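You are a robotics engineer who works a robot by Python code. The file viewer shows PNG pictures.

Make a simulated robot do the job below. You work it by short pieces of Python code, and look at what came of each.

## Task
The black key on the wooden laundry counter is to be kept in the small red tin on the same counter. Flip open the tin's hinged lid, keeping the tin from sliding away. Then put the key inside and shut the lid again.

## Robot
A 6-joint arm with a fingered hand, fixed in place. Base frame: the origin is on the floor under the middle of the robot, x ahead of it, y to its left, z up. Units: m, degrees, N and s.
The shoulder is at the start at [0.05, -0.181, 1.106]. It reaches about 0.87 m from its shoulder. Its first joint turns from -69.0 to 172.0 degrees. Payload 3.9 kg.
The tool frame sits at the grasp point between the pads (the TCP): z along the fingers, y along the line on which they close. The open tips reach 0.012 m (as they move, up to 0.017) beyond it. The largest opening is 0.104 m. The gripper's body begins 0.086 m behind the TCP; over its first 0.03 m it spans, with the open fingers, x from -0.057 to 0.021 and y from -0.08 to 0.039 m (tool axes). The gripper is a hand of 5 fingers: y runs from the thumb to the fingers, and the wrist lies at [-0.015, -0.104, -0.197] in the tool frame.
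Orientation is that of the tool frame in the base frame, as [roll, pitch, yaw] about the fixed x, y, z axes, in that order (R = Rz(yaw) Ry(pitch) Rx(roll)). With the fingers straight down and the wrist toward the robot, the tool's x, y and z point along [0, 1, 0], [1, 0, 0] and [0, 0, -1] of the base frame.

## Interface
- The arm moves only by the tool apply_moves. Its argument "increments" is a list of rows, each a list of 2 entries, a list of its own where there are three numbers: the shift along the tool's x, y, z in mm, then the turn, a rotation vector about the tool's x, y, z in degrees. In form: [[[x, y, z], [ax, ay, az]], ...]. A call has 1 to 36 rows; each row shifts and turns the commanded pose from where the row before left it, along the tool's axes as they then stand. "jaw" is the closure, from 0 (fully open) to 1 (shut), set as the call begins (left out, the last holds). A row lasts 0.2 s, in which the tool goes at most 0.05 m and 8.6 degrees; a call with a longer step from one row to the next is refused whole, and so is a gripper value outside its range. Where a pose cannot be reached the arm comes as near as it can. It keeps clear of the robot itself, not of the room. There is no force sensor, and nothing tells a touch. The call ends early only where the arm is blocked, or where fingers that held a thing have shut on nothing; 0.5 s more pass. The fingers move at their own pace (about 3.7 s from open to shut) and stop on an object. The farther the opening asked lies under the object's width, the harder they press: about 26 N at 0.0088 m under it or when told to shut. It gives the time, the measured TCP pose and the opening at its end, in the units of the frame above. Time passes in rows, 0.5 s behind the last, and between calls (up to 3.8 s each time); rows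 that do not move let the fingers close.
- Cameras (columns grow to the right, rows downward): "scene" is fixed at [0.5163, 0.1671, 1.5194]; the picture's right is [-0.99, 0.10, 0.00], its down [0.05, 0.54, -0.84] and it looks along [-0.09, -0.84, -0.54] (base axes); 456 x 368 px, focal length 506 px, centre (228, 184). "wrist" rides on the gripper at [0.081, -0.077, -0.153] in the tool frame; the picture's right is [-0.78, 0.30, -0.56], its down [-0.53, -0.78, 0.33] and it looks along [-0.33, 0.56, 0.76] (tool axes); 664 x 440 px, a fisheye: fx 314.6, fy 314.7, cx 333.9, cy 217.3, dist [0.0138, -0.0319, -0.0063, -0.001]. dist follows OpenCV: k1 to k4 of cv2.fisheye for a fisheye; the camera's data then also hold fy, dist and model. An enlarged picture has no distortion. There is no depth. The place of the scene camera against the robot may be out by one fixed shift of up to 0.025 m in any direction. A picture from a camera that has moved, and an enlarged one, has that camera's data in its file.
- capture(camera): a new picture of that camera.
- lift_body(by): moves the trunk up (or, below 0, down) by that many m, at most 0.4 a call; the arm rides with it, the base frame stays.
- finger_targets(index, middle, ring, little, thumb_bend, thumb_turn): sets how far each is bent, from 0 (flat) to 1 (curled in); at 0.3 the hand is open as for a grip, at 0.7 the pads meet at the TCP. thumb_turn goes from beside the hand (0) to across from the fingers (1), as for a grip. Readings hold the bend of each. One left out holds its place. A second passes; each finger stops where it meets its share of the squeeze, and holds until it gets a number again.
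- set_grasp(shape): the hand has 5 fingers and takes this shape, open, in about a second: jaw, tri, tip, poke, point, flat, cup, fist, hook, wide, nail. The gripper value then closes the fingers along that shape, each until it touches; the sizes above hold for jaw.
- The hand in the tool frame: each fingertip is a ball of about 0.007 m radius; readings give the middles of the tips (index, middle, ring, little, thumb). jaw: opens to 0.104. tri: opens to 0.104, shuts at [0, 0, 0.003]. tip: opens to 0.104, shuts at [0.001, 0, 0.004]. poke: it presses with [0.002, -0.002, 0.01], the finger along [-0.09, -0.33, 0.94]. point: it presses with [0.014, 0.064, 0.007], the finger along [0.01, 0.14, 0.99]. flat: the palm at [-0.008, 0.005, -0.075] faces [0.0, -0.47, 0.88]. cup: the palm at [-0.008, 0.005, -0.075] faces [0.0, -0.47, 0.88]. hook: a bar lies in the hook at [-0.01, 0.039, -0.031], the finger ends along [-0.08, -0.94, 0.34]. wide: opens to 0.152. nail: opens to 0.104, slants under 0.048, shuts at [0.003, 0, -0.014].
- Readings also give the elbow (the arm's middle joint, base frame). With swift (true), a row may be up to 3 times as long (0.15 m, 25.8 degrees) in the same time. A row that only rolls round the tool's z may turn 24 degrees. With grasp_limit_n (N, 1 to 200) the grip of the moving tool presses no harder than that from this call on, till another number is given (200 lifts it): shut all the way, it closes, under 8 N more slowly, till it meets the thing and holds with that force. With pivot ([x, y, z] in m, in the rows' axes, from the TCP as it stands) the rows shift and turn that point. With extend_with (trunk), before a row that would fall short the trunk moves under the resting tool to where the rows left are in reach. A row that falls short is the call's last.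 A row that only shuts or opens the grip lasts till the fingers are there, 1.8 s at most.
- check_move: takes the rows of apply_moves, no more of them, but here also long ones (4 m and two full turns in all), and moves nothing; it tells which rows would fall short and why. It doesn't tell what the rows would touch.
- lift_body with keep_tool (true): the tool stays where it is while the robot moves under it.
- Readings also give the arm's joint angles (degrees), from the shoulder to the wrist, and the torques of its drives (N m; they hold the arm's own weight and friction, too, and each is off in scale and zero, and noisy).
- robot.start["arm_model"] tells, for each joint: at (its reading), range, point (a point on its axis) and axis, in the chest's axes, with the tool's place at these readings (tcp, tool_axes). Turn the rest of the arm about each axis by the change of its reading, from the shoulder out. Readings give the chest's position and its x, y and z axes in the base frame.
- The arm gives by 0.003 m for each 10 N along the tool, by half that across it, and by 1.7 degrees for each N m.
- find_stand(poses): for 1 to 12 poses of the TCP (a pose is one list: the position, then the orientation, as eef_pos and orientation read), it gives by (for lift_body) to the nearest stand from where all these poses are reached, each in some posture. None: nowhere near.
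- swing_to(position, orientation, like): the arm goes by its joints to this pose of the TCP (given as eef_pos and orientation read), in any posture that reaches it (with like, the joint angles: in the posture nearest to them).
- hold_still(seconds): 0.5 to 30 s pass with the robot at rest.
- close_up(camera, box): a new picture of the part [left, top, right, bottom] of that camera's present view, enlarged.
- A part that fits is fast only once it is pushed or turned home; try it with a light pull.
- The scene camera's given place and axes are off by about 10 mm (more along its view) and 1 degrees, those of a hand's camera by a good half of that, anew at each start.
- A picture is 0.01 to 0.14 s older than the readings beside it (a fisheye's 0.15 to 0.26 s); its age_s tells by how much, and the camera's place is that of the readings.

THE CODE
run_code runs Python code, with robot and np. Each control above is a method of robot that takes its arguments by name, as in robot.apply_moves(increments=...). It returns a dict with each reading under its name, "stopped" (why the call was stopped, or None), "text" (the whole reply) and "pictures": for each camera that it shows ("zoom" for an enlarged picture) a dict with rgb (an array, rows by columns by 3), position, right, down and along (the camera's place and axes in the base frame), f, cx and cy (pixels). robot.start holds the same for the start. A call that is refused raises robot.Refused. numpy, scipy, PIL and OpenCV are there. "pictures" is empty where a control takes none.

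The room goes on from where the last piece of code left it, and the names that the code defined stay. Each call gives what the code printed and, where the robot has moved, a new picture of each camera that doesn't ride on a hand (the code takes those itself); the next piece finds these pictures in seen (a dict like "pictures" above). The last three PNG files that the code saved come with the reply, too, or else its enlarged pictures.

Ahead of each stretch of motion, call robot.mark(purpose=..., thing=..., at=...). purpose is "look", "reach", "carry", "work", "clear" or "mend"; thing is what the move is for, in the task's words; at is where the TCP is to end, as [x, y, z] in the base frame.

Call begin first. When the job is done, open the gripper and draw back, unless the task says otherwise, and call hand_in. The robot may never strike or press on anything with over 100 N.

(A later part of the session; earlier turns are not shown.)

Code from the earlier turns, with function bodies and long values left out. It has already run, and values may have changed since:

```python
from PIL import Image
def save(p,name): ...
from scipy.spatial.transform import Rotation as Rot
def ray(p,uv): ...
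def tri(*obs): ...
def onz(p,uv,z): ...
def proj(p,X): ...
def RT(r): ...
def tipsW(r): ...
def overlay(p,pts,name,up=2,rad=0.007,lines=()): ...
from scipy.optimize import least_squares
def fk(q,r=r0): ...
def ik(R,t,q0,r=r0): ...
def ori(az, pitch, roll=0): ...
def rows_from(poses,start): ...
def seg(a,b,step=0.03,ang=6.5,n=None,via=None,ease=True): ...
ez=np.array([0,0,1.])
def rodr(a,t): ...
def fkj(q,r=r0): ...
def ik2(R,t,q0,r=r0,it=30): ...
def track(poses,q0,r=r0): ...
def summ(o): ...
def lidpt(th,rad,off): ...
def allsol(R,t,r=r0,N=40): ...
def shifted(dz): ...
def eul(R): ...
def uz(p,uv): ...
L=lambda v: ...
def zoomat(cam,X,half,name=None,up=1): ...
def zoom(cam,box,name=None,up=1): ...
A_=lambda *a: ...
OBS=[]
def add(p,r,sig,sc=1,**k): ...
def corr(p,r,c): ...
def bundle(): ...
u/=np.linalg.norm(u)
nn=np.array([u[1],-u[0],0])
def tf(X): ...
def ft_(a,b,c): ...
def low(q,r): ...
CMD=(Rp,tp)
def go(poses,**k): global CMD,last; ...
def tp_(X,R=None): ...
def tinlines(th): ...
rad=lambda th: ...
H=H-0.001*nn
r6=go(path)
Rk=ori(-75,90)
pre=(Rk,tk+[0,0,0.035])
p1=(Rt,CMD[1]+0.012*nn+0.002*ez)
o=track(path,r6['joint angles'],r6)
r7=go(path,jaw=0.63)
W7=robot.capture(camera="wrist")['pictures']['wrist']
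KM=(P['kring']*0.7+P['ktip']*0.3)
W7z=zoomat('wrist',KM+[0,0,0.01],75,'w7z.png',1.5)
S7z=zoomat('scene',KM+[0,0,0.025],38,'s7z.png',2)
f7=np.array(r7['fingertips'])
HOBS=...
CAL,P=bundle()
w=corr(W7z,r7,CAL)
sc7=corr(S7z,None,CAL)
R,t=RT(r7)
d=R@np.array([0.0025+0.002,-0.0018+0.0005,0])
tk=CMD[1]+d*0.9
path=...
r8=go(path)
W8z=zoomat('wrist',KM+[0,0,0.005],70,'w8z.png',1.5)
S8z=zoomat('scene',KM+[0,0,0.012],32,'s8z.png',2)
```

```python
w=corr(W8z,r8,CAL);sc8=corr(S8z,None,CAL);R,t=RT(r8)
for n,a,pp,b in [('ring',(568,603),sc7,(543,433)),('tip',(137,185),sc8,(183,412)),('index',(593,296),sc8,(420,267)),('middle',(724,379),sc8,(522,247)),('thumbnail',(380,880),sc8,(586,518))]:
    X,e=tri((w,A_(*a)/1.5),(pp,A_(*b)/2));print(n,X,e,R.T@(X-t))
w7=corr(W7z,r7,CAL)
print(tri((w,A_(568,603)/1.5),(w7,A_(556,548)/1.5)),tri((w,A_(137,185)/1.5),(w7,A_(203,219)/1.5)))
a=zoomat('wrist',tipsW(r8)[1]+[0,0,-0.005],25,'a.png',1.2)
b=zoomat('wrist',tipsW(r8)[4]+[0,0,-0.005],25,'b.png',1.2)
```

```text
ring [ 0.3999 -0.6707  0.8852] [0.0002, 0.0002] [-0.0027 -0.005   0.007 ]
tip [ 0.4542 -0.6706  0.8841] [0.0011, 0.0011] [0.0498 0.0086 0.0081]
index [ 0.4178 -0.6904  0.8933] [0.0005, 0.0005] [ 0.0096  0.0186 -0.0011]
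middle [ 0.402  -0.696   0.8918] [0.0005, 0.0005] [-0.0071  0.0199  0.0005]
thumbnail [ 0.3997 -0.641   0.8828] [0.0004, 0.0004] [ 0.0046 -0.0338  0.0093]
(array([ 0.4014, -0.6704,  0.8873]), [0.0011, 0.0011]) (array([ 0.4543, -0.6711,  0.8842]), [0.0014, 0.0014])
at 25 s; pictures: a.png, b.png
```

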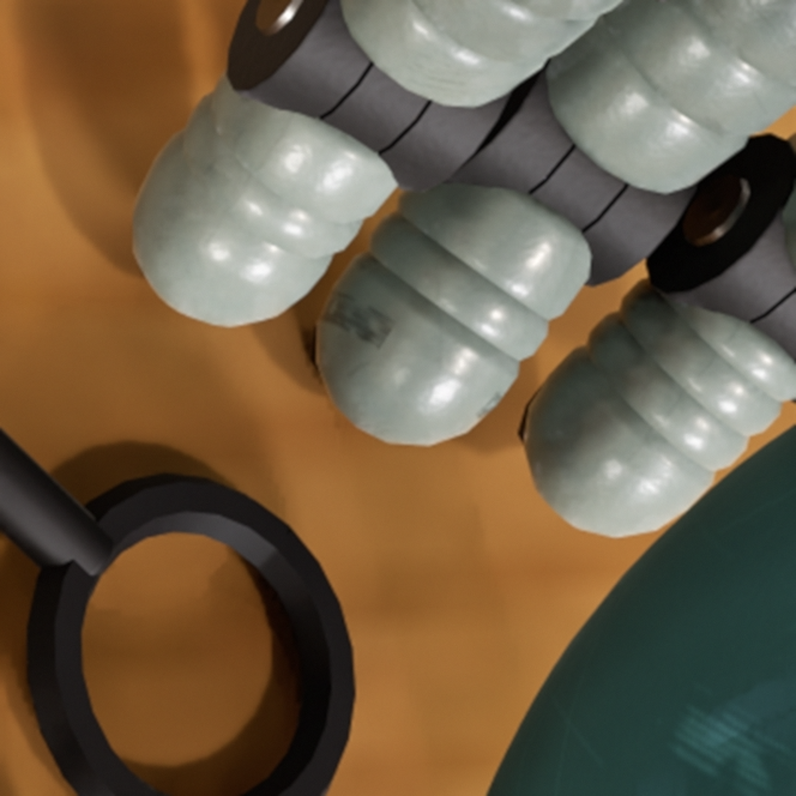

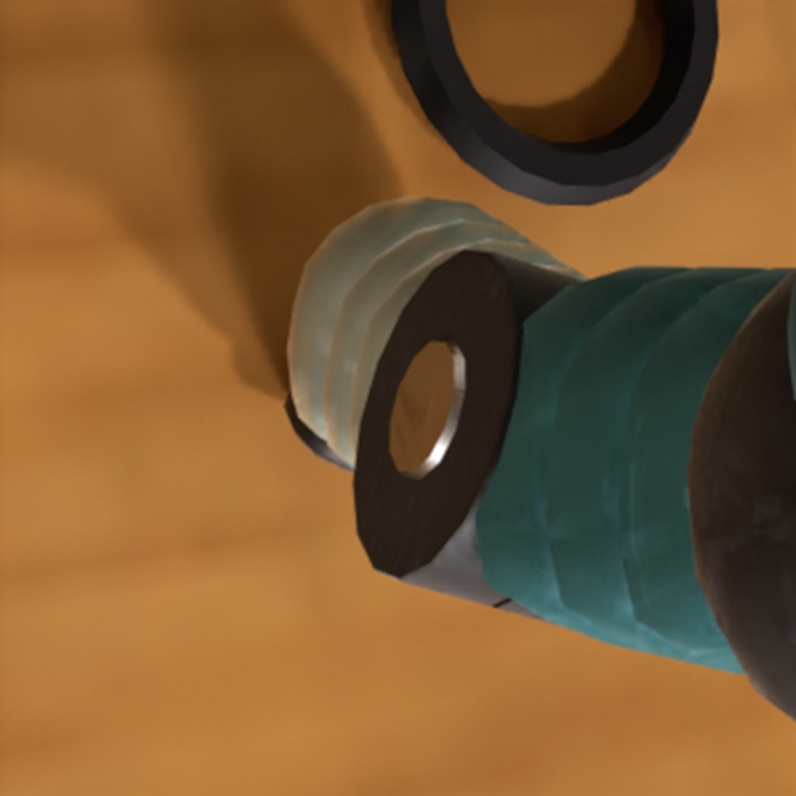

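```python
add(W8z,r8,2.5,1.5,ktip=(137,185),kring=(568,603),kb1=(227,128),kb2=(317,214))
f8=np.array(r8['fingertips'])
HOBS+=[(S8z,r8,0,f8[0],A_(420,267)/2,2.5),(S8z,r8,0,f8[1],A_(522,247)/2,2.5),(W8z,r8,1,f8[0],A_(593,296)/1.5,3),(W8z,r8,1,f8[1],A_(724,379)/1.5,3),
 (S8z,r8,0,'pin7',A_(566,393)/2,1.5),(W8z,r8,1,'pin7',A_(479,886)/1.5,3),(S8z,r8,0,'dip7',A_(345,174)/2,2),(W8z,r8,1,'dip7',A_(636,126)/1.5,3)]
def bundle2():
    names=sorted({o[2] for o in OBS});hn=sorted({h[3] for h in HOBS if isinstance(h[3],str)});al=names+hn
    ts=sorted({o[1]['time_s'] for o in OBS if o[1] is not None});nt=len(ts)
    X0=[P.get(n,np.array([0.01,0,-0.02])) for n in al]
    def pose(r,D):
        R,t=RT(r);d=D[ts.index(r['time_s'])];return Rot.from_rotvec(d[3:]).as_matrix()@R,t+d[:3]
    def f(x):
        c=x[:12];D=x[12:12+6*nt].reshape(-1,6);Q=dict(zip(al,x[12+6*nt:].reshape(-1,3)));res=[c[:3]/0.015,c[3:6]/0.015,c[6:9]/0.004,c[9:12]/0.008,D[:,:3].ravel()/0.0015,D[:,3:].ravel()/0.003]
        for p,r,n,uv,sg in OBS:
            X=Q[n]
            if r is not None:
                R,t=RT(r);R2,t2=pose(r,D);X=R@(R2.T@(X-t2))+t
            res.append((proj(corr(p,r,c),X)-uv)/sg)
        for p,r,w,n,uv,sg in HOBS:
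            R,t=RT(r) if w else pose(r,D);res.append((proj(corr(p,r if w else None,c),R@(Q[n] if isinstance(n,str) else n)+t)-uv)/sg)
        for g in [list('ABCD'),['kring','ktip']]:
            zs=np.array([Q[k][2] for k in g]);res.append((zs-zs.mean())/0.0005)
        return np.concatenate(res)
    o=least_squares(f,np.r_[CAL,np.zeros(6*nt),np.ravel(X0)],x_scale=0.01,max_nfev=15)
    D=o.x[12:12+6*nt].reshape(-1,6);Q=dict(zip(al,o.x[12+6*nt:].reshape(-1,3)))
    print('rms',np.sqrt(np.mean(o.fun**2)),np.abs(o.fun).max(),'cal',o.x[:12]);print(D)
    return o.x[:12],Q,(lambda r:pose(r,D))
CAL2,P2,truepose=bundle2()
for k in P2: print(k,P2[k])
for r in [r7,r8]:
    R,t=truepose(r);print(t,[R.T@(P2[k]-t) for k in ['kring','ktip']])
```

```text
rms 0.8513214752047775 4.5775841514858655 cal [ 0.004  -0.0005 -0.012  -0.0003 -0.0044 -0.0108 -0.0004 -0.0004  0.0003
  0.006  -0.0081  0.008 ]
[[-0.0004  0.0003 -0.001  -0.0005 -0.001  -0.0001]
 [ 0.0002  0.0008  0.0006  0.0014 -0.0015  0.0016]
 [ 0.     -0.0013 -0.0018  0.0002 -0.001  -0.0014]
 [ 0.001   0.0005  0.0004  0.001  -0.0004  0.0008]
 [-0.0012  0.0007  0.0023  0.0016  0.0037  0.0012]
 [ 0.0003 -0.001  -0.0003 -0.0003 -0.0005  0.0001]]
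A [ 0.6905 -0.4842  0.9667]
B [ 0.605  -0.566   0.9669]
C [ 0.4876 -0.4428  0.9668]
D [ 0.573  -0.3619  0.9667]
cloth [ 0.8255 -0.5695  0.8867]
kb1 [ 0.4523 -0.684   0.8835]
kb2 [ 0.441  -0.6846  0.8833]
kring [ 0.3991 -0.6747  0.8833]
ktip [ 0.4545 -0.6735  0.8831]
mug [ 0.2541 -1.0064  0.9582]
sponge [ 0.2481 -0.7301  0.9056]
t2 [ 0.547  -0.5251  0.9666]
t3 [ 0.5261 -0.5027  0.9668]
dip [ 0.0135  0.0532 -0.013 ]
dip7 [ 0.0148  0.0345 -0.0094]
pin3 [ 0.0071 -0.0427 -0.0186]
pin7 [ 0.0084 -0.0354 -0.0156]
pip [ 0.0157  0.0443 -0.037 ]
tip_pin [ 0.0092 -0.0524 -0.0195]
[ 0.3967 -0.6759  0.9302] [array([ 0.0029, -0.0006,  0.0469]), array([0.0567, 0.0126, 0.0468])]
[ 0.4041 -0.6759  0.8919] [array([-0.0045, -0.0024,  0.0086]), array([0.0494, 0.0105, 0.0089])]
at 25 s; pictures: none, as the robot has not moved
```

```python
tg=CMD[1]+Rk@np.array([-0.0018,-0.0015,0.0016])
robot.mark(purpose="reach",thing="the black key",at=L(tg))
r9=go([(Rk,tg)]*4,jaw=1.0,grasp_limit_n=10);print(r9['fingertips'],tipsW(r9));print(r9['text'])
W9z=zoomat('wrist',KM+[0,0,0.005],70,'w9z.png',1.5)
S9z=zoomat('scene',KM+[0,0,0.012],32,'s9z.png',2)
```

```text
stopped None t 26.2 pos [ 0.4026 -0.6753  0.8915] err mm [ 0.8781 -2.0267  1.9   ] deg [-0.3002  0.0995  0.2003] 
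q [10.7, 50.0, 0.0, 73.9, 14.6, -73.4, 68.3] tau [8.75, 13.97, -0.21, 2.94, -0.63, -0.07, -0.1] w 0.0184 bend [0.63, 0.66, 0.69, 0.69, 0.61, 1.0] chest [-0.027, -0.0052, 1.2834]
[[0.0061, 0.0161, 0.0033], [-0.011, 0.0133, 0.004], [-0.0269, 0.008, 0.0002], [-0.0431, 0.0104, -0.0117], [0.0003, -0.019, 0.0032]] [[ 0.4126 -0.6893  0.8883]
 [ 0.3954 -0.691   0.8876]
 [ 0.3786 -0.6899  0.8913]
 [ 0.3636 -0.6963  0.9032]
 [ 0.398  -0.6569  0.8882]]
time_s: 26.2
eef_pos: [0.4026, -0.6753, 0.8915]
orientation: [179.7, -0.1, 14.8]
grip_width: 0.0184
shape: jaw
bend: [0.63, 0.66, 0.69, 0.69, 0.61, 1.0]
fingertips: [[0.0061, 0.0161, 0.0033], [-0.011, 0.0133, 0.004], [-0.0269, 0.008, 0.0002], [-0.0431, 0.0104, -0.0117], [0.0003, -0.019, 0.0032]]
joint angles: [10.7, 50.0, 0.0, 73.9, 14.6, -73.4, 68.3]
joint torques: [8.75, 13.97, -0.21, 2.94, -0.63, -0.07, -0.1]
elbow: [0.0766, -0.434, 1.0787]
joints allow a turn about the tool's z of: [60.0, -90.0]
trunk travel left (down, up): [-0.387, 0.07]
chest position: [-0.027, -0.0052, 1.2834]
chest axes: [[0.9999, 0.0, -0.0142], [0.0, 1.0, 0.0038], [0.0142, -0.0038, 0.9999]]
at 26 s; pictures: scene, w9z.png, s9z.png
```

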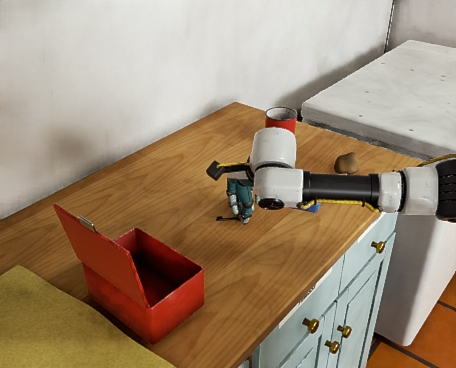

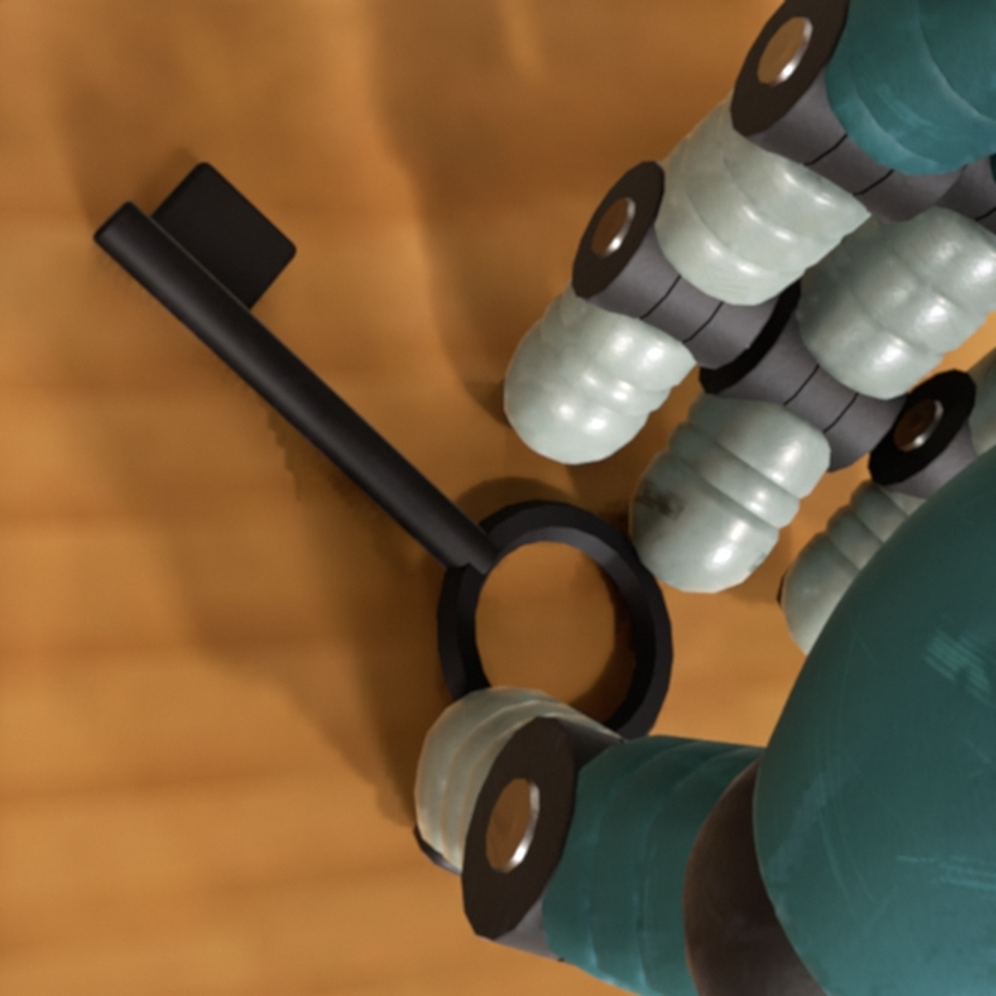

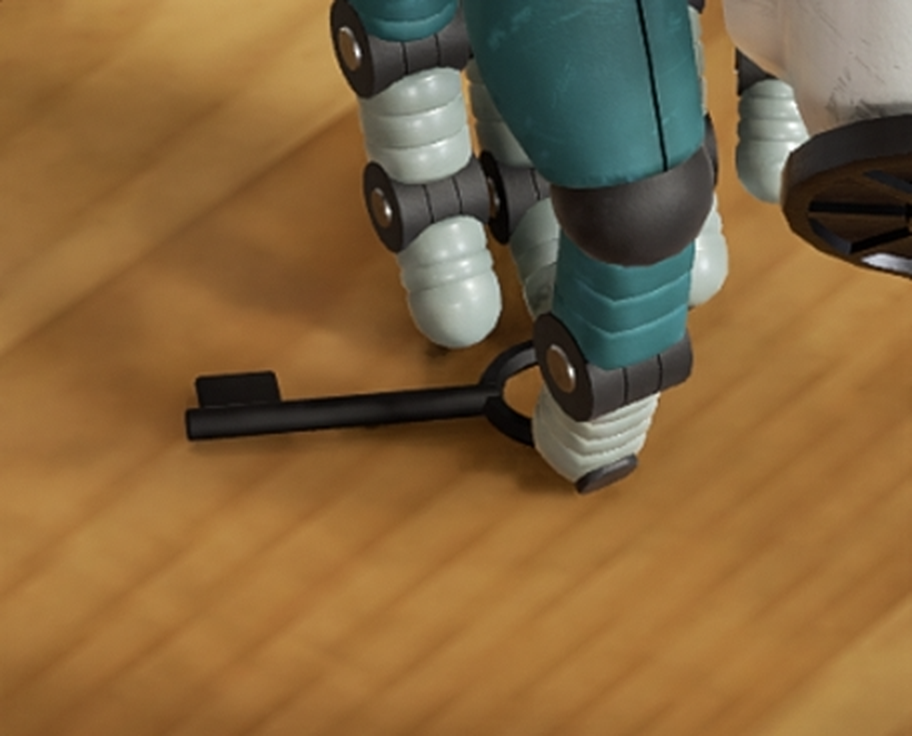

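```python
path=[(Rk,tg+[0,0,z]) for z in [0.001,0.002,0.004,0.008,0.015,0.023]]
robot.mark(purpose="carry",thing="the black key",at=L(path[-1][1]))
r10=go(path);print(r10['fingertips'])
R,t=RT(r10)
W10z=zoomat('wrist',t+R@[0.012,0,0.012],80,'w10z.png',1.5)
S10z=zoomat('scene',t+R@[0.012,0,0.012],36,'s10z.png',2)
```

```text
stopped None t 27.9 pos [ 0.4014 -0.6717  0.9111] err mm [-0.3219  1.5733 -1.5   ] deg [-0.1998 -0.1003  0.1998] 
q [9.7, 52.7, 0.0, 77.4, 17.2, -76.3, 69.2] tau [10.34, 17.79, 0.15, 3.53, -1.5, 0.44, -0.03] w 0.0099 bend [0.68, 0.66, 0.7, 0.7, 0.65, 1.0] chest [-0.0265, -0.0048, 1.2832]
[[0.0058, 0.0097, 0.0043], [-0.011, 0.0133, 0.004], [-0.0267, 0.0065, -0.0004], [-0.0423, 0.0089, -0.0125], [-0.0011, -0.0127, 0.0019]]
at 28 s; pictures: scene, w10z.png, s10z.png
```

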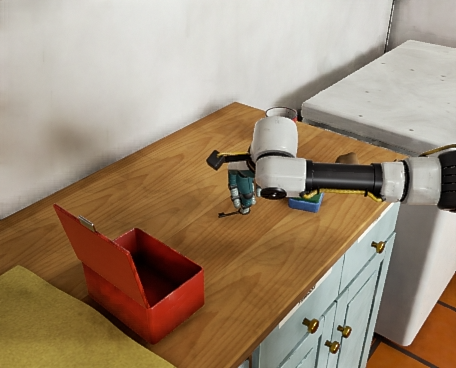

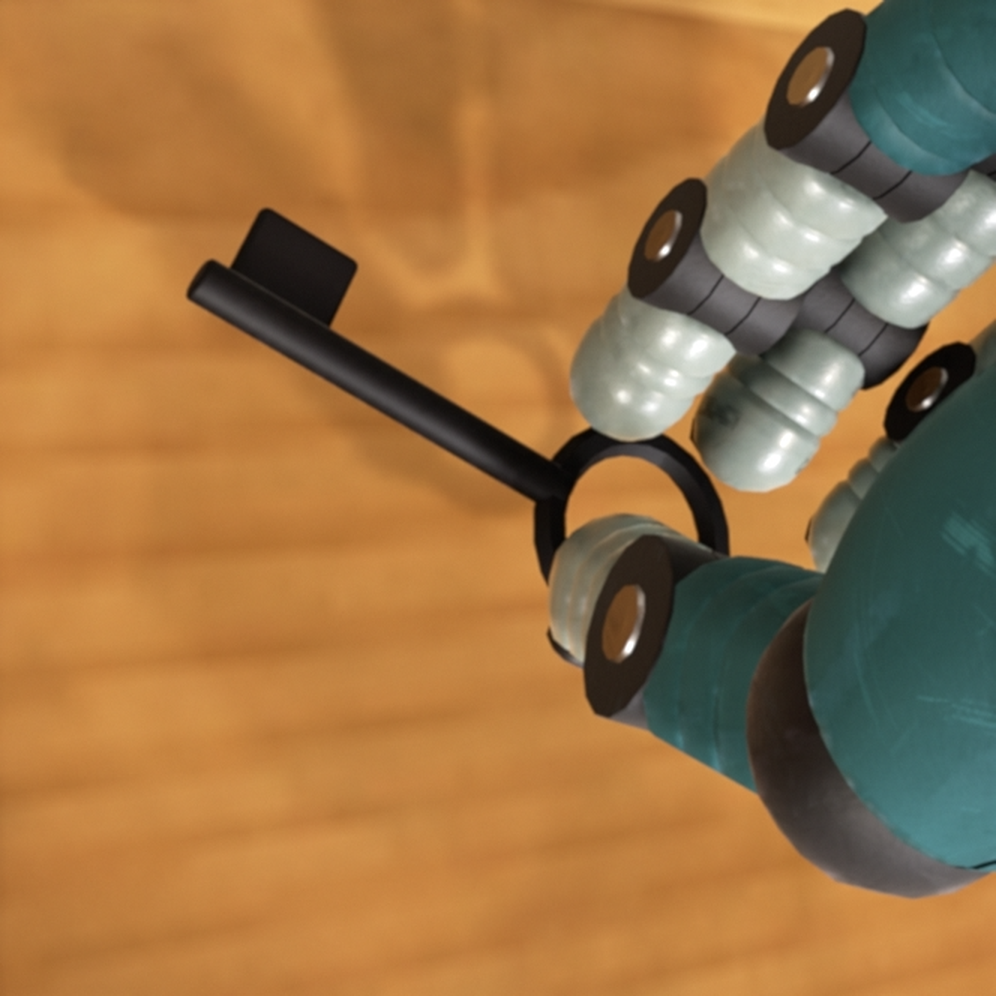

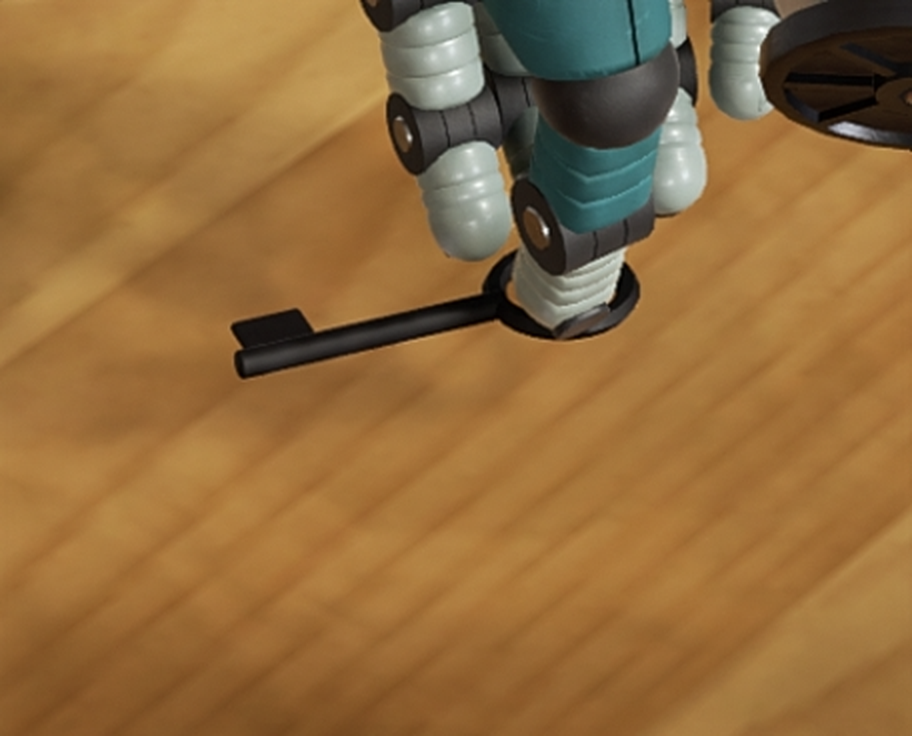

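```python
CAL=CAL2
w=corr(W10z,r10,CAL);s10=corr(S10z,None,CAL);R,t=RT(r10)
for n,a,b in [('ring',(631,535),(561,290)),('tip',(201,280),(240,364)),('kb1',(266,208),(231,324)),('kb2',(357,266),(298,309)),('neck',(556,487),(497,305)),('index',(627,384),(470,220)),('pin',(624,622),(536,229)),('dip',(663,236),(403,132)),('nail',(549,636),(556,334))]:
    X,e=tri((w,A_(*a)/1.5),(s10,A_(*b)/2));print(n,X,e,R.T@(X-t))
rr=robot.capture(camera='wrist');print(rr['text'])
a=zoomat('wrist',t+R@[0.0,0,0.01],35,'a.png',1.5)
b=zoomat('scene',t+R@[0.012,0,0.012],30,'b.png',2)
```

```text
ring [ 0.3958 -0.6697  0.9016] [0.0006, 0.0006] [-0.0049 -0.0034  0.0095]
tip [ 0.449  -0.6554  0.9021] [0.0, 0.0] [ 0.0502 -0.0036  0.0089]
kb1 [ 0.4494 -0.666   0.9024] [0.0, 0.0] [0.0479 0.0067 0.0087]
kb2 [ 0.4384 -0.6686  0.9025] [0.0001, 0.0001] [0.0366 0.0064 0.0085]
neck [ 0.4063 -0.6673  0.9014] [0.0002, 0.0002] [ 0.0059 -0.0031  0.0097]
index [ 0.4098 -0.6759  0.9124] [0.0004, 0.0004] [ 0.0071  0.0062 -0.0013]
pin [ 0.4033 -0.6461  0.9307] [0.0005, 0.0005] [ 0.0084 -0.0242 -0.0197]
dip [ 0.4201 -0.6826  0.9258] [0.0005, 0.0005] [ 0.0152  0.0153 -0.0147]
nail [ 0.399  -0.6523  0.9057] [0.0004, 0.0004] [ 0.0026 -0.0194  0.0053]
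taken
at 28 s; pictures: a.png, b.png
```

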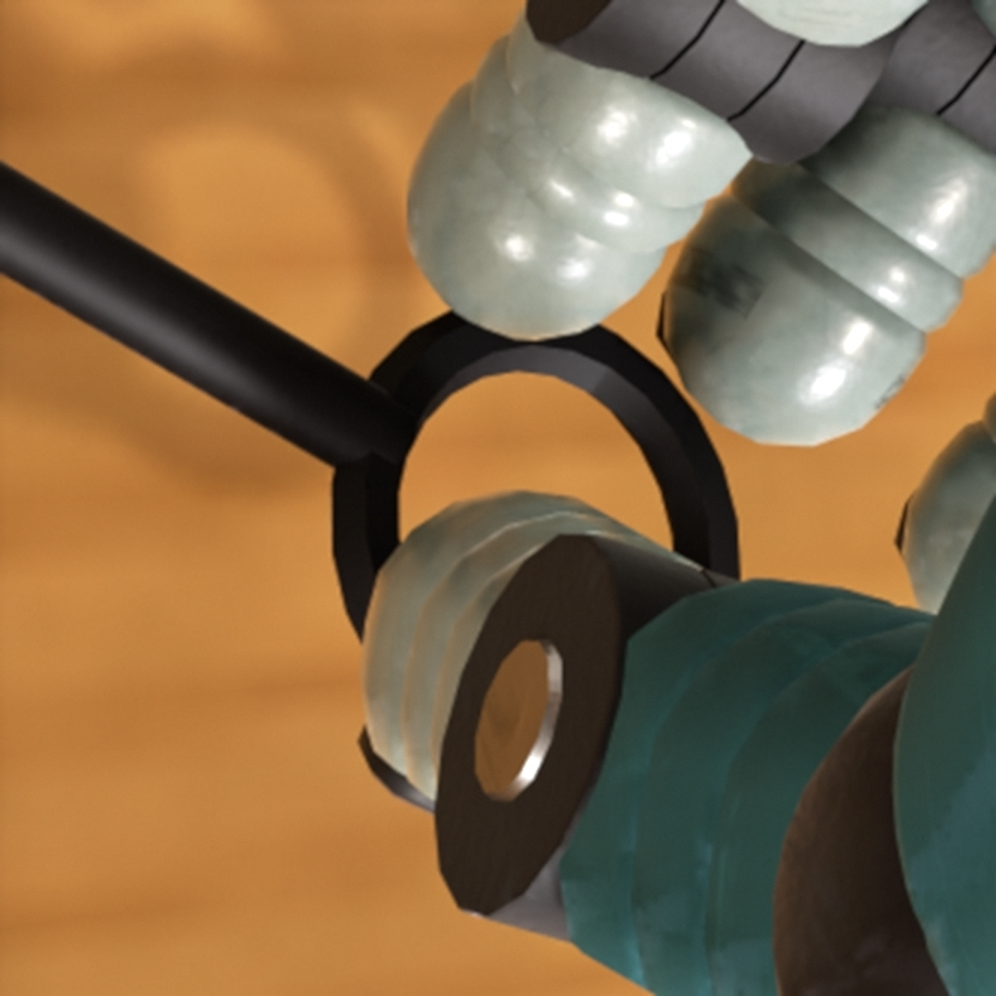

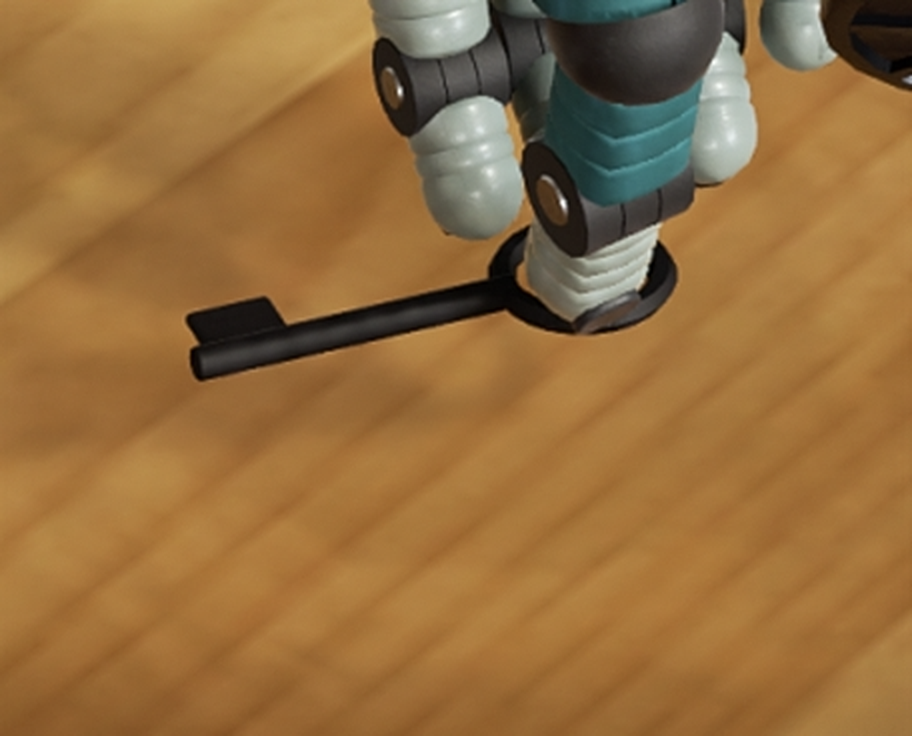

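```python
St=zoom('scene',[40,195,225,350]);stc=corr(St,None,CAL)
def rim(z=0,a=0.083,b0=0.002,b1=0.116):
    c=[ft_(-a,b0,z),ft_(a,b0,z),ft_(a,b1,z),ft_(-a,b1,z)];return [(c[i],c[(i+1)%4]) for i in range(4)]
overlay(stc,[],'a.png',2.2,lines=rim()+tinlines(101))
print(H)
```

```text
[ 0.6331 -0.4199  0.962 ]
at 28 s; pictures: a.png
```

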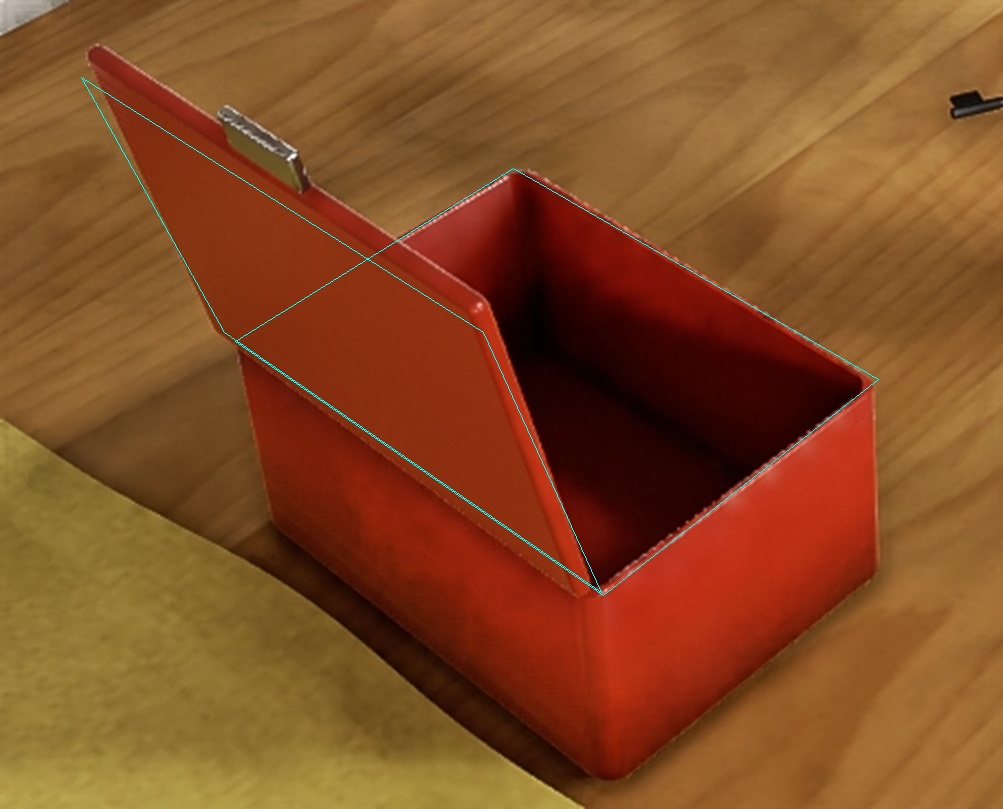

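```python
Rd=ori(-12,90);over=(Rd,ft_(-0.004,0.060,0.030))
path=seg(CMD,over,via=[CMD[1]+[0,0,0.11]+0.02*u,over[1]+[0,0,0.075]+0.02*nn+0.01*u],n=18)
o=track(path,r10['joint angles'],r10);print(summ(o))
KT=np.array([0.051,-0.003,0.011])
for (R,t),x in zip(path,o): print(tf(t),tf(t+R@KT),low(x[0],r10)[2])
c=robot.check_move(increments=rows_from(path,CMD));print(c['text'])
if 'every row is in reach' in c['text']:
    robot.mark(purpose="carry",thing="the black key",at=L(over[1]))
    r11=go(path);print(r11['fingertips'])
    W11=robot.capture(camera="wrist")['pictures']['wrist'];overlay(corr(W11,r11,CAL),[],'w11.png',1.5)
    S11=zoom('scene',[40,140,260,350],'s11.png',2)
```

```text
err 0.0000 minsv 0.058 margin 30
[ 0.0245  0.3412 -0.0367] [ 0.0446  0.2943 -0.0477] [-0.0082  0.2343  0.1163]
[ 0.0263  0.3368 -0.0222] [ 0.0442  0.2889 -0.0332] [-0.0114  0.2316  0.1308]
[ 0.0277  0.3284 -0.0072] [ 0.0429  0.2796 -0.0182] [-0.0157  0.2254  0.1458]
[0.0282 0.3161 0.0072] [ 0.0405  0.2665 -0.0038] [-0.0212  0.2159  0.1602]
[0.0281 0.3005 0.0204] [0.0371 0.2502 0.0094] [-0.0277  0.2036  0.1734]
[0.0272 0.2823 0.0321] [0.0329 0.2315 0.0211] [-0.035   0.1895  0.1851]
[0.0258 0.2623 0.0421] [0.0278 0.2112 0.0311] [-0.0428  0.174   0.1951]
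[0.0238 0.2409 0.0505] [0.0222 0.1898 0.0395] [-0.0509  0.1578  0.2035]
[0.0215 0.2186 0.0572] [0.0162 0.1678 0.0462] [-0.0591  0.1413  0.2102]
[0.0189 0.196  0.0623] [0.0099 0.1457 0.0513] [-0.0672  0.1247  0.2153]
[0.0161 0.1734 0.0656] [0.0034 0.1239 0.0546] [-0.0749  0.1085  0.2186]
[0.013  0.1511 0.0671] [-0.0031  0.1027  0.0561] [-0.0823  0.0928  0.2201]
[0.0099 0.1298 0.0667] [-0.0095  0.0825  0.0557] [-0.0892  0.078   0.2197]
[0.0067 0.1097 0.0642] [-0.0157  0.0638  0.0532] [-0.0955  0.0644  0.2172]
[0.0035 0.0916 0.0593] [-0.0215  0.0471  0.0483] [-0.1012  0.0525  0.2123]
[0.0005 0.0765 0.0517] [-0.0269  0.0333  0.0407] [-0.1061  0.0431  0.2047]
[-0.0021  0.0655  0.0415] [-0.0315  0.0238  0.0305] [-0.1102  0.0373  0.1945]
[-0.004  0.06   0.03 ] [-0.0351  0.0195  0.019 ] [-0.1132  0.0362  0.183 ]
every row is in reach
fingertips at the last pose, as now bent (base frame): [[0.598, -0.455, 0.988], [0.597, -0.472, 0.988], [0.587, -0.487, 0.992], [0.586, -0.502, 1.004], [0.574, -0.457, 0.99]]
stopped None t 32.6 pos [ 0.5865 -0.4598  0.9923] err mm [-0.5677 -1.2342  0.3   ] deg [0.2    0.0005 0.3   ] 
q [37.6, 29.5, 0.0, 79.6, 22.3, -80.8, 5.8] tau [18.05, 8.7, -0.21, 5.2, -0.89, 0.83, 0.0] w 0.0099 bend [0.68, 0.66, 0.7, 0.7, 0.65, 1.0] chest [-0.0249, -0.0038, 1.284]
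[[0.0058, 0.0097, 0.0043], [-0.011, 0.0133, 0.004], [-0.0267, 0.0065, -0.0004], [-0.0423, 0.0089, -0.0125], [-0.0011, -0.0127, 0.0019]]
at 33 s; pictures: scene, w11.png, s11.png
```

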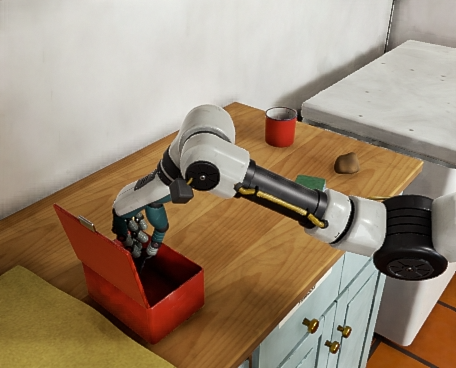

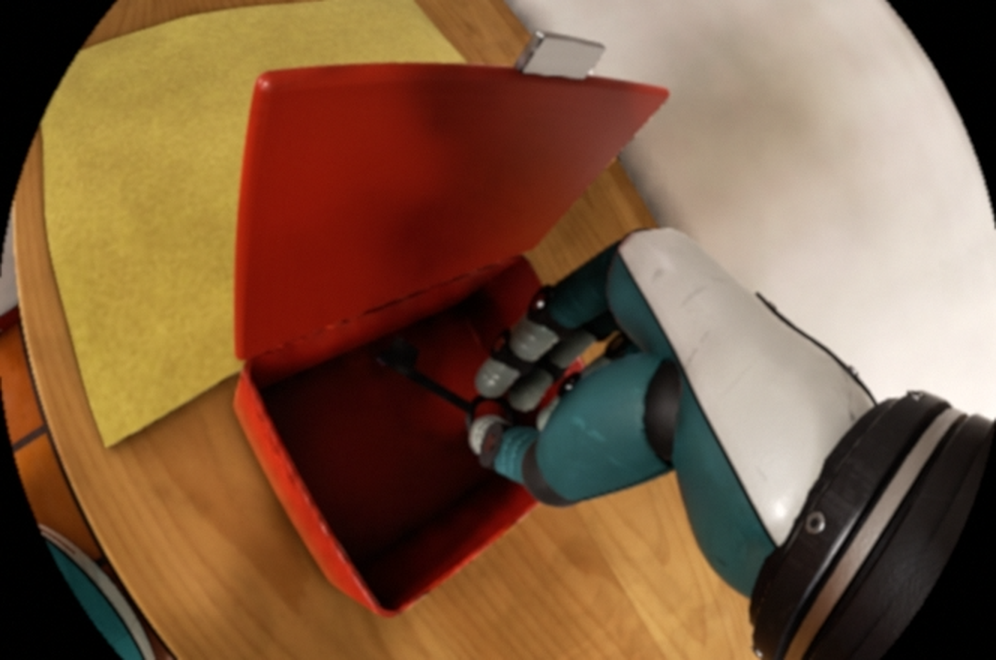

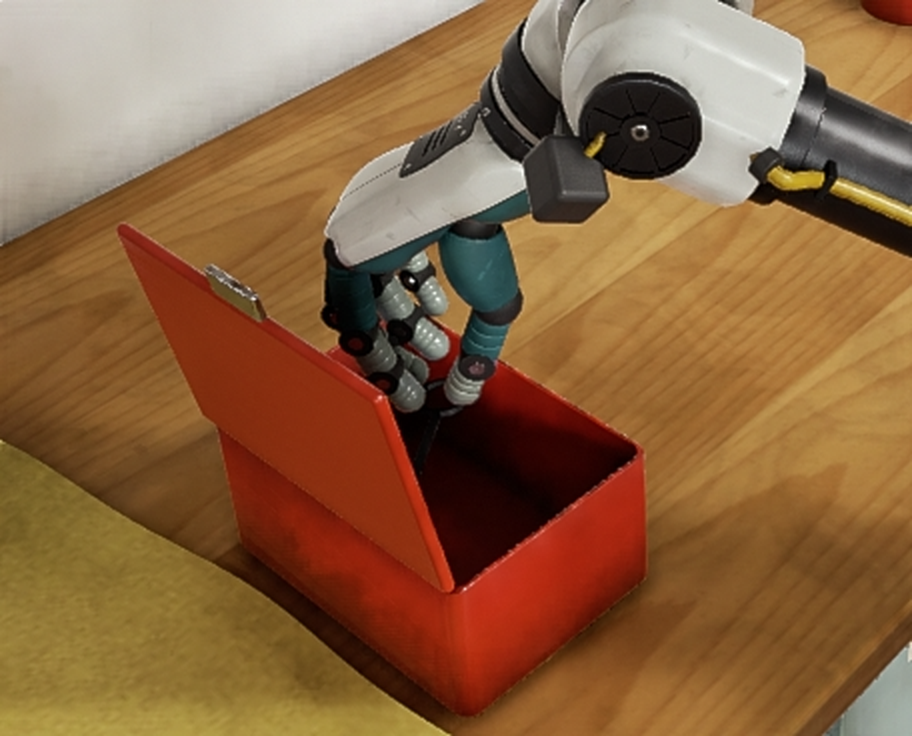

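```python
w=corr(W11,r11,CAL);s11=corr(S11,None,CAL);R,t=RT(r11)
for n,a,b in [('lid near',(261,77),(384,398)),('lid far',(668,93),(121,226)),('tab near',(540,35),(259,299)),('tab far',(603,46),(210,266)),('rim front near',(387,612),(643,450)),('rim back near',(244,365),(459,592))]:
    X,e=tri((w,A_(*a)/1.5),(s11,A_(*b)/2));print(n,tf(X),e)
for n,a,b in [('pip',(540,305),(355,344)),('dip',(500,347),(384,385)),('thumb MP',(562,466),(499,303)),('thumb base',(620,412),(478,265)),('knuckle',(628,244),(333,240))]:
    X,e=tri((w,A_(*a)/1.5),(s11,A_(*b)/2));print(n,tf(X),e,R.T@(X-t))
a=zoom('wrist',[140,140,420,420]);im=(np.clip((a['rgb']/255.)**0.55,0,1)*255).astype(np.uint8);a2=corr(a,r11,CAL);a2['rgb']=im
overlay(a2,[t+R@KT],'a.png',1.5,0.003,lines=rim()+rim(-0.078,0.08,0.005,0.113))
```

```text
lid near [-0.0833 -0.0238  0.1219] [0.0006, 0.0006]
lid far [ 0.0859 -0.0206  0.1208] [0.0006, 0.0006]
tab near [-0.0151 -0.0248  0.1343] [0.0002, 0.0002]
tab far [ 0.0155 -0.0247  0.135 ] [0.0006, 0.0006]
rim front near [-0.0818  0.1119 -0.0002] [0.0017, 0.0017]
rim back near [-0.0815 -0.0001  0.0012] [0.0012, 0.0012]
pip [0.0093 0.0328 0.0639] [0.0005, 0.0005] [ 0.0165  0.0264 -0.0337]
dip [0.0019 0.0394 0.0409] [0.0003, 0.0003] [ 0.0151  0.0167 -0.0107]
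thumb MP [-0.0357  0.0757  0.0839] [0.0012, 0.0012] [ 0.0059 -0.035  -0.0535]
thumb base [-0.0407  0.0623  0.1152] [0.0019, 0.0019] [ 0.0198 -0.0318 -0.0848]
knuckle [0.0113 0.0314 0.113 ] [0.0054, 0.0054] [ 0.0165  0.0286 -0.0828]
at 33 s; pictures: a.png
```

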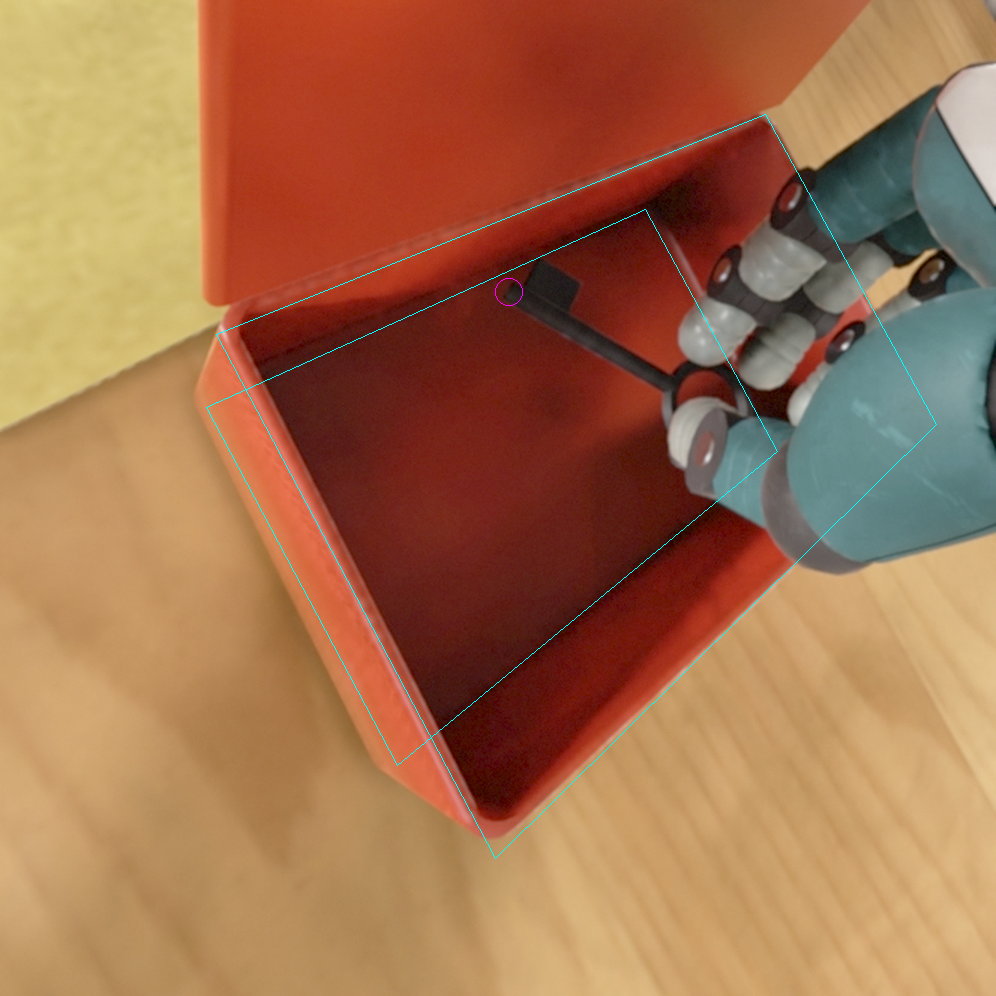

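```python
bot=(Rd,ft_(-0.004,0.058,-0.064))
path=[(Rd,ft_(-0.004,n_,z)) for n_,z in [(0.059,0.018),(0.058,0.002),(0.058,-0.015),(0.058,-0.032),(0.058,-0.046),(0.058,-0.056),(0.058,-0.062),(0.058,-0.0648)]]
robot.mark(purpose="carry",thing="the black key",at=L(path[-1][1]))
r12=go(path);print(r12['fingertips'])
def bright(p,name,up=1.5,g=0.55):
    im=Image.fromarray((np.clip((p['rgb']/255.)**g,0,1)*255).astype(np.uint8));im.resize((int(im.width*up),int(im.height*up)),Image.LANCZOS).save(name)
a=zoom('wrist',[160,160,420,420]);bright(a,'a.png')
S12=zoom('scene',[40,140,260,350],'s12.png',2)
```

```text
stopped None t 34.5 pos [ 0.5878 -0.4566  0.8998] err mm [-0.7096  0.5798  2.6   ] deg [0.1    0.0003 0.3   ] 
q [33.1, 26.3, 0.0, 70.2, 20.3, -67.2, 3.5] tau [16.23, 7.47, -0.03, 4.62, -0.83, 0.72, -0.07] w 0.0098 bend [0.69, 0.66, 0.7, 0.7, 0.65, 1.0] chest [-0.0251, -0.0036, 1.2841]
[[0.0059, 0.0094, 0.0042], [-0.011, 0.0118, 0.0039], [-0.0267, 0.0065, -0.0004], [-0.0423, 0.0089, -0.0125], [-0.0011, -0.0127, 0.0019]]
at 34 s; pictures: scene, a.png, s12.png
```

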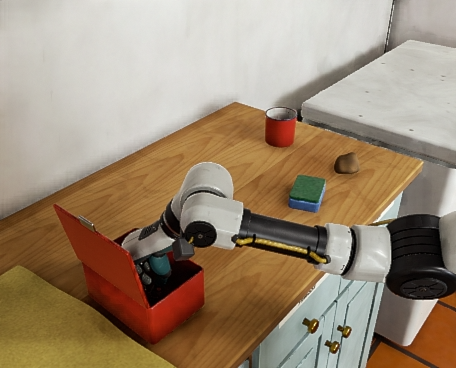

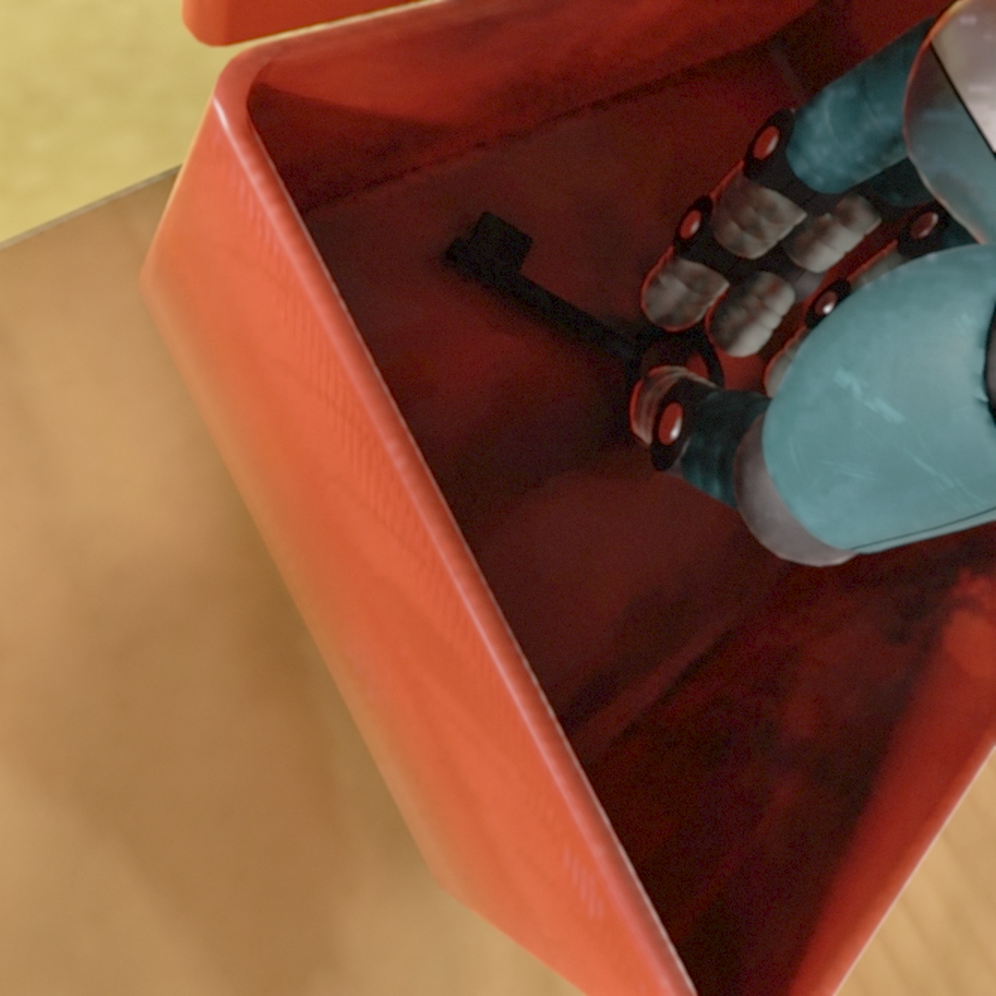

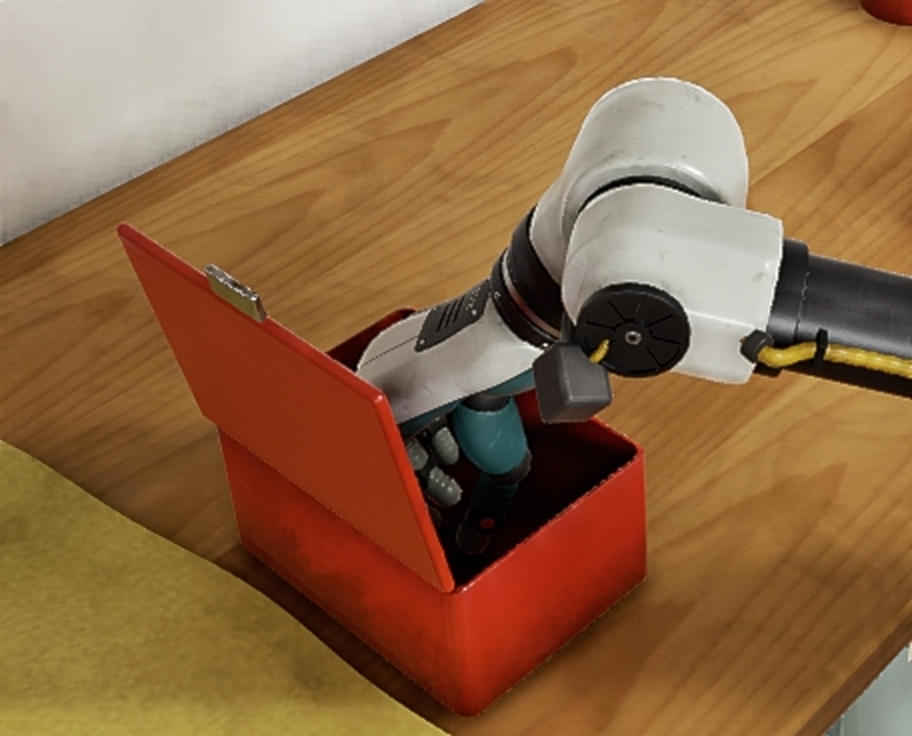

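```python
MID=np.array([-0.011,0.041,0.0044])
for az in [0,15,30,44]:
  for p in [90,75]:
    for tilt in [-15,0,15]:
        R=ori(az,p)@Rot.from_euler('y',tilt,degrees=True).as_matrix()
        up=(Rd,ft_(-0.004,0.058,0.02));a=(R,lidpt(112,0.16,0.007)-R@MID)
        pp=seg(CMD,up)+seg(up,a)+[(R,lidpt(th,0.107,0.012)-R@MID) for th in range(105,-1,-15)]
        o=track(pp,r12['joint angles'],r12);print(az,p,tilt,'xz %.2f'%R[2,0],summ(o),o[-8][0].round(0),o[-1][0].round(0))
```

```text
0 90 -15 xz -0.26 err 0.0000 minsv 0.091 margin 22 [ 48.  15.   0.  81.   2. -89. -11.] [ 20.  39.   0.  97.  26. -78.  -2.]
0 90 0 xz 0.00 err 0.0000 minsv 0.080 margin 21 [ 49.  22.   0.  79.  21. -91.  -4.] [ 21.  47.   0.  92.  47. -74.   2.]
0 90 15 xz 0.26 err 0.0000 minsv 0.073 margin 22 [ 50.  28.   0.  74.  39. -89.   2.] [ 23.  52.   0.  84.  66. -72.  -0.]
0 75 -15 xz -0.25 err 0.0000 minsv 0.083 margin 35 [ 36.  17.   0.  93.   5. -75.  -5.] [  5.  45.   0. 102.  23. -54.  11.]
0 75 0 xz 0.00 err 0.0000 minsv 0.068 margin 34 [ 36.  26.   0.  92.  26. -75.   1.] [  4.  55.   0.  99.  48. -46.  10.]
0 75 15 xz 0.25 err 0.0000 minsv 0.063 margin 36 [ 36.  34.   0.  88.  47. -71.   4.] [  6.  60.   0.  91.  77. -44.  -2.]
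15 90 -15 xz -0.26 err 0.0000 minsv 0.081 margin 23 [ 47.  20.   0.  82.  18. -89. -24.] [ 18.  47.   0.  95.  43. -71. -16.]
15 90 0 xz 0.00 err 0.0000 minsv 0.076 margin 20 [ 52.  26.   0.  74.  34. -91. -19.] [ 24.  50.   0.  85.  60. -75. -18.]
15 90 15 xz 0.26 err 0.0001 minsv 0.063 margin 20 [ 58.  29.   0.  61.  47. -92. -17.] [ 34.  49.   0.  70.  71. -82. -23.]
15 75 -15 xz -0.25 err 0.0000 minsv 0.066 margin 36 [ 34.  26.   0.  93.  26. -73. -17.] [  2.  56.   0. 100.  47. -43.  -7.]
15 75 0 xz 0.00 err 0.0000 minsv 0.065 margin 35 [ 38.  33.   0.  87.  46. -74. -15.] [  8.  60.   0.  91.  75. -48. -19.]
15 75 15 xz 0.25 err 0.0000 minsv 0.064 margin 34 [ 44.  37.   0.  75.  63. -76. -17.] [ 20.  57.   0.  75.  92. -61. -31.]
30 90 -15 xz -0.26 err 0.0000 minsv 0.075 margin 22 [ 49.  26.   0.  79.  32. -89. -38.] [ 20.  51.   0.  90.  59. -70. -36.]
30 90 0 xz 0.00 err 0.0001 minsv 0.068 margin 19 [ 58.  28.   0.  63.  42. -93. -36.] [ 33.  48.   0.  74.  67. -82. -40.]
30 90 15 xz 0.26 err 0.0069 minsv 0.005 margin 15 [ 75.  28.   0.  30.  45. -93. -43.] [ 51.  44.   0.  47.  66. -94. -48.]
30 75 -15 xz -0.25 err 0.0000 minsv 0.064 margin 36 [ 37.  34.   0.  88.  47. -72. -32.] [  6.  60.   0.  91.  77. -44. -38.]
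30 75 0 xz 0.00 err 0.0000 minsv 0.065 margin 32 [ 45.  36.   0.  74.  61. -79. -35.] [ 21.  56.   0.  75.  89. -64. -47.]
30 75 15 xz 0.25 err 0.0001 minsv 0.040 margin 26 [ 58.  35.   0.  51.  68. -87. -41.] [ 42.  49.   0.  49.  87. -84. -55.]
44 90 -15 xz -0.26 err 0.0001 minsv 0.072 margin 21 [ 53.  28.   0.  71.  43. -91. -53.] [ 27.  51.   0.  80.  69. -76. -56.]
44 90 0 xz 0.00 err 0.0001 minsv 0.028 margin 15 [ 69.  27.   0.  44.  44. -95. -57.] [ 45.  45.   0.  57.  66. -92. -61.]
44 90 15 xz 0.26 err 0.0592 minsv 0.002 margin 5 [  72.   27.    0.   37.   47. -107.  -54.] [  59.   40.    0.   37.   59. -107.  -66.]
44 75 -15 xz -0.25 err 0.0000 minsv 0.065 margin 34 [ 43.  36.   0.  77.  62. -76. -51.] [ 19.  58.   0.  77.  92. -60. -65.]
44 75 0 xz 0.00 err 0.0001 minsv 0.046 margin 25 [ 58.  34.   0.  54.  66. -87. -56.] [ 40.  50.   0.  53.  86. -83. -69.]
44 75 15 xz 0.25 err 0.0800 minsv 0.006 margin 10 [ 74.  31.   0.  26.  62. -99. -64.] [  62.   43.    0.   26.   73. -105.  -77.]
at 34 s; pictures: none, as the robot has not moved
```

```python
z0=-0.0648
path=[(Rd,ft_(-0.004,0.058,z)) for z in [z0,z0,z0,z0,-0.061,-0.05,-0.032,-0.012,0.008,0.026]]
robot.mark(purpose="clear",thing="the black key",at=L(path[-1][1]))
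r13=go(path,jaw=0.70);print(r13['fingertips'])
a=zoom('wrist',[140,140,420,420]);bright(a,'a.png')
S13=zoom('scene',[40,140,260,350],'s13.png',2)
Image.blend(Image.fromarray(S11['rgb']),Image.fromarray(S13['rgb']),0.5).resize((912,736),Image.LANCZOS).save('bl.png')
```

```text
stopped None t 37.7 pos [ 0.5885 -0.4569  0.9891] err mm [-0.0096  0.2798  1.1   ] deg [ 0.1     0.1    -0.0001] 
q [37.7, 29.2, 0.0, 79.0, 22.2, -80.2, 5.2] tau [17.25, 9.03, -0.21, 5.05, -0.85, 0.96, 0.0] w 0.0299 bend [0.58, 0.58, 0.58, 0.58, 0.58, 1.0] chest [-0.0249, -0.0038, 1.284]
[[0.0057, 0.022, 0.0036], [-0.0115, 0.0228, 0.0037], [-0.0269, 0.0229, 0.0001], [-0.043, 0.0248, -0.0124], [-0.0002, -0.0236, 0.0029]]
at 38 s; pictures: scene, a.png, s13.png, bl.png
```

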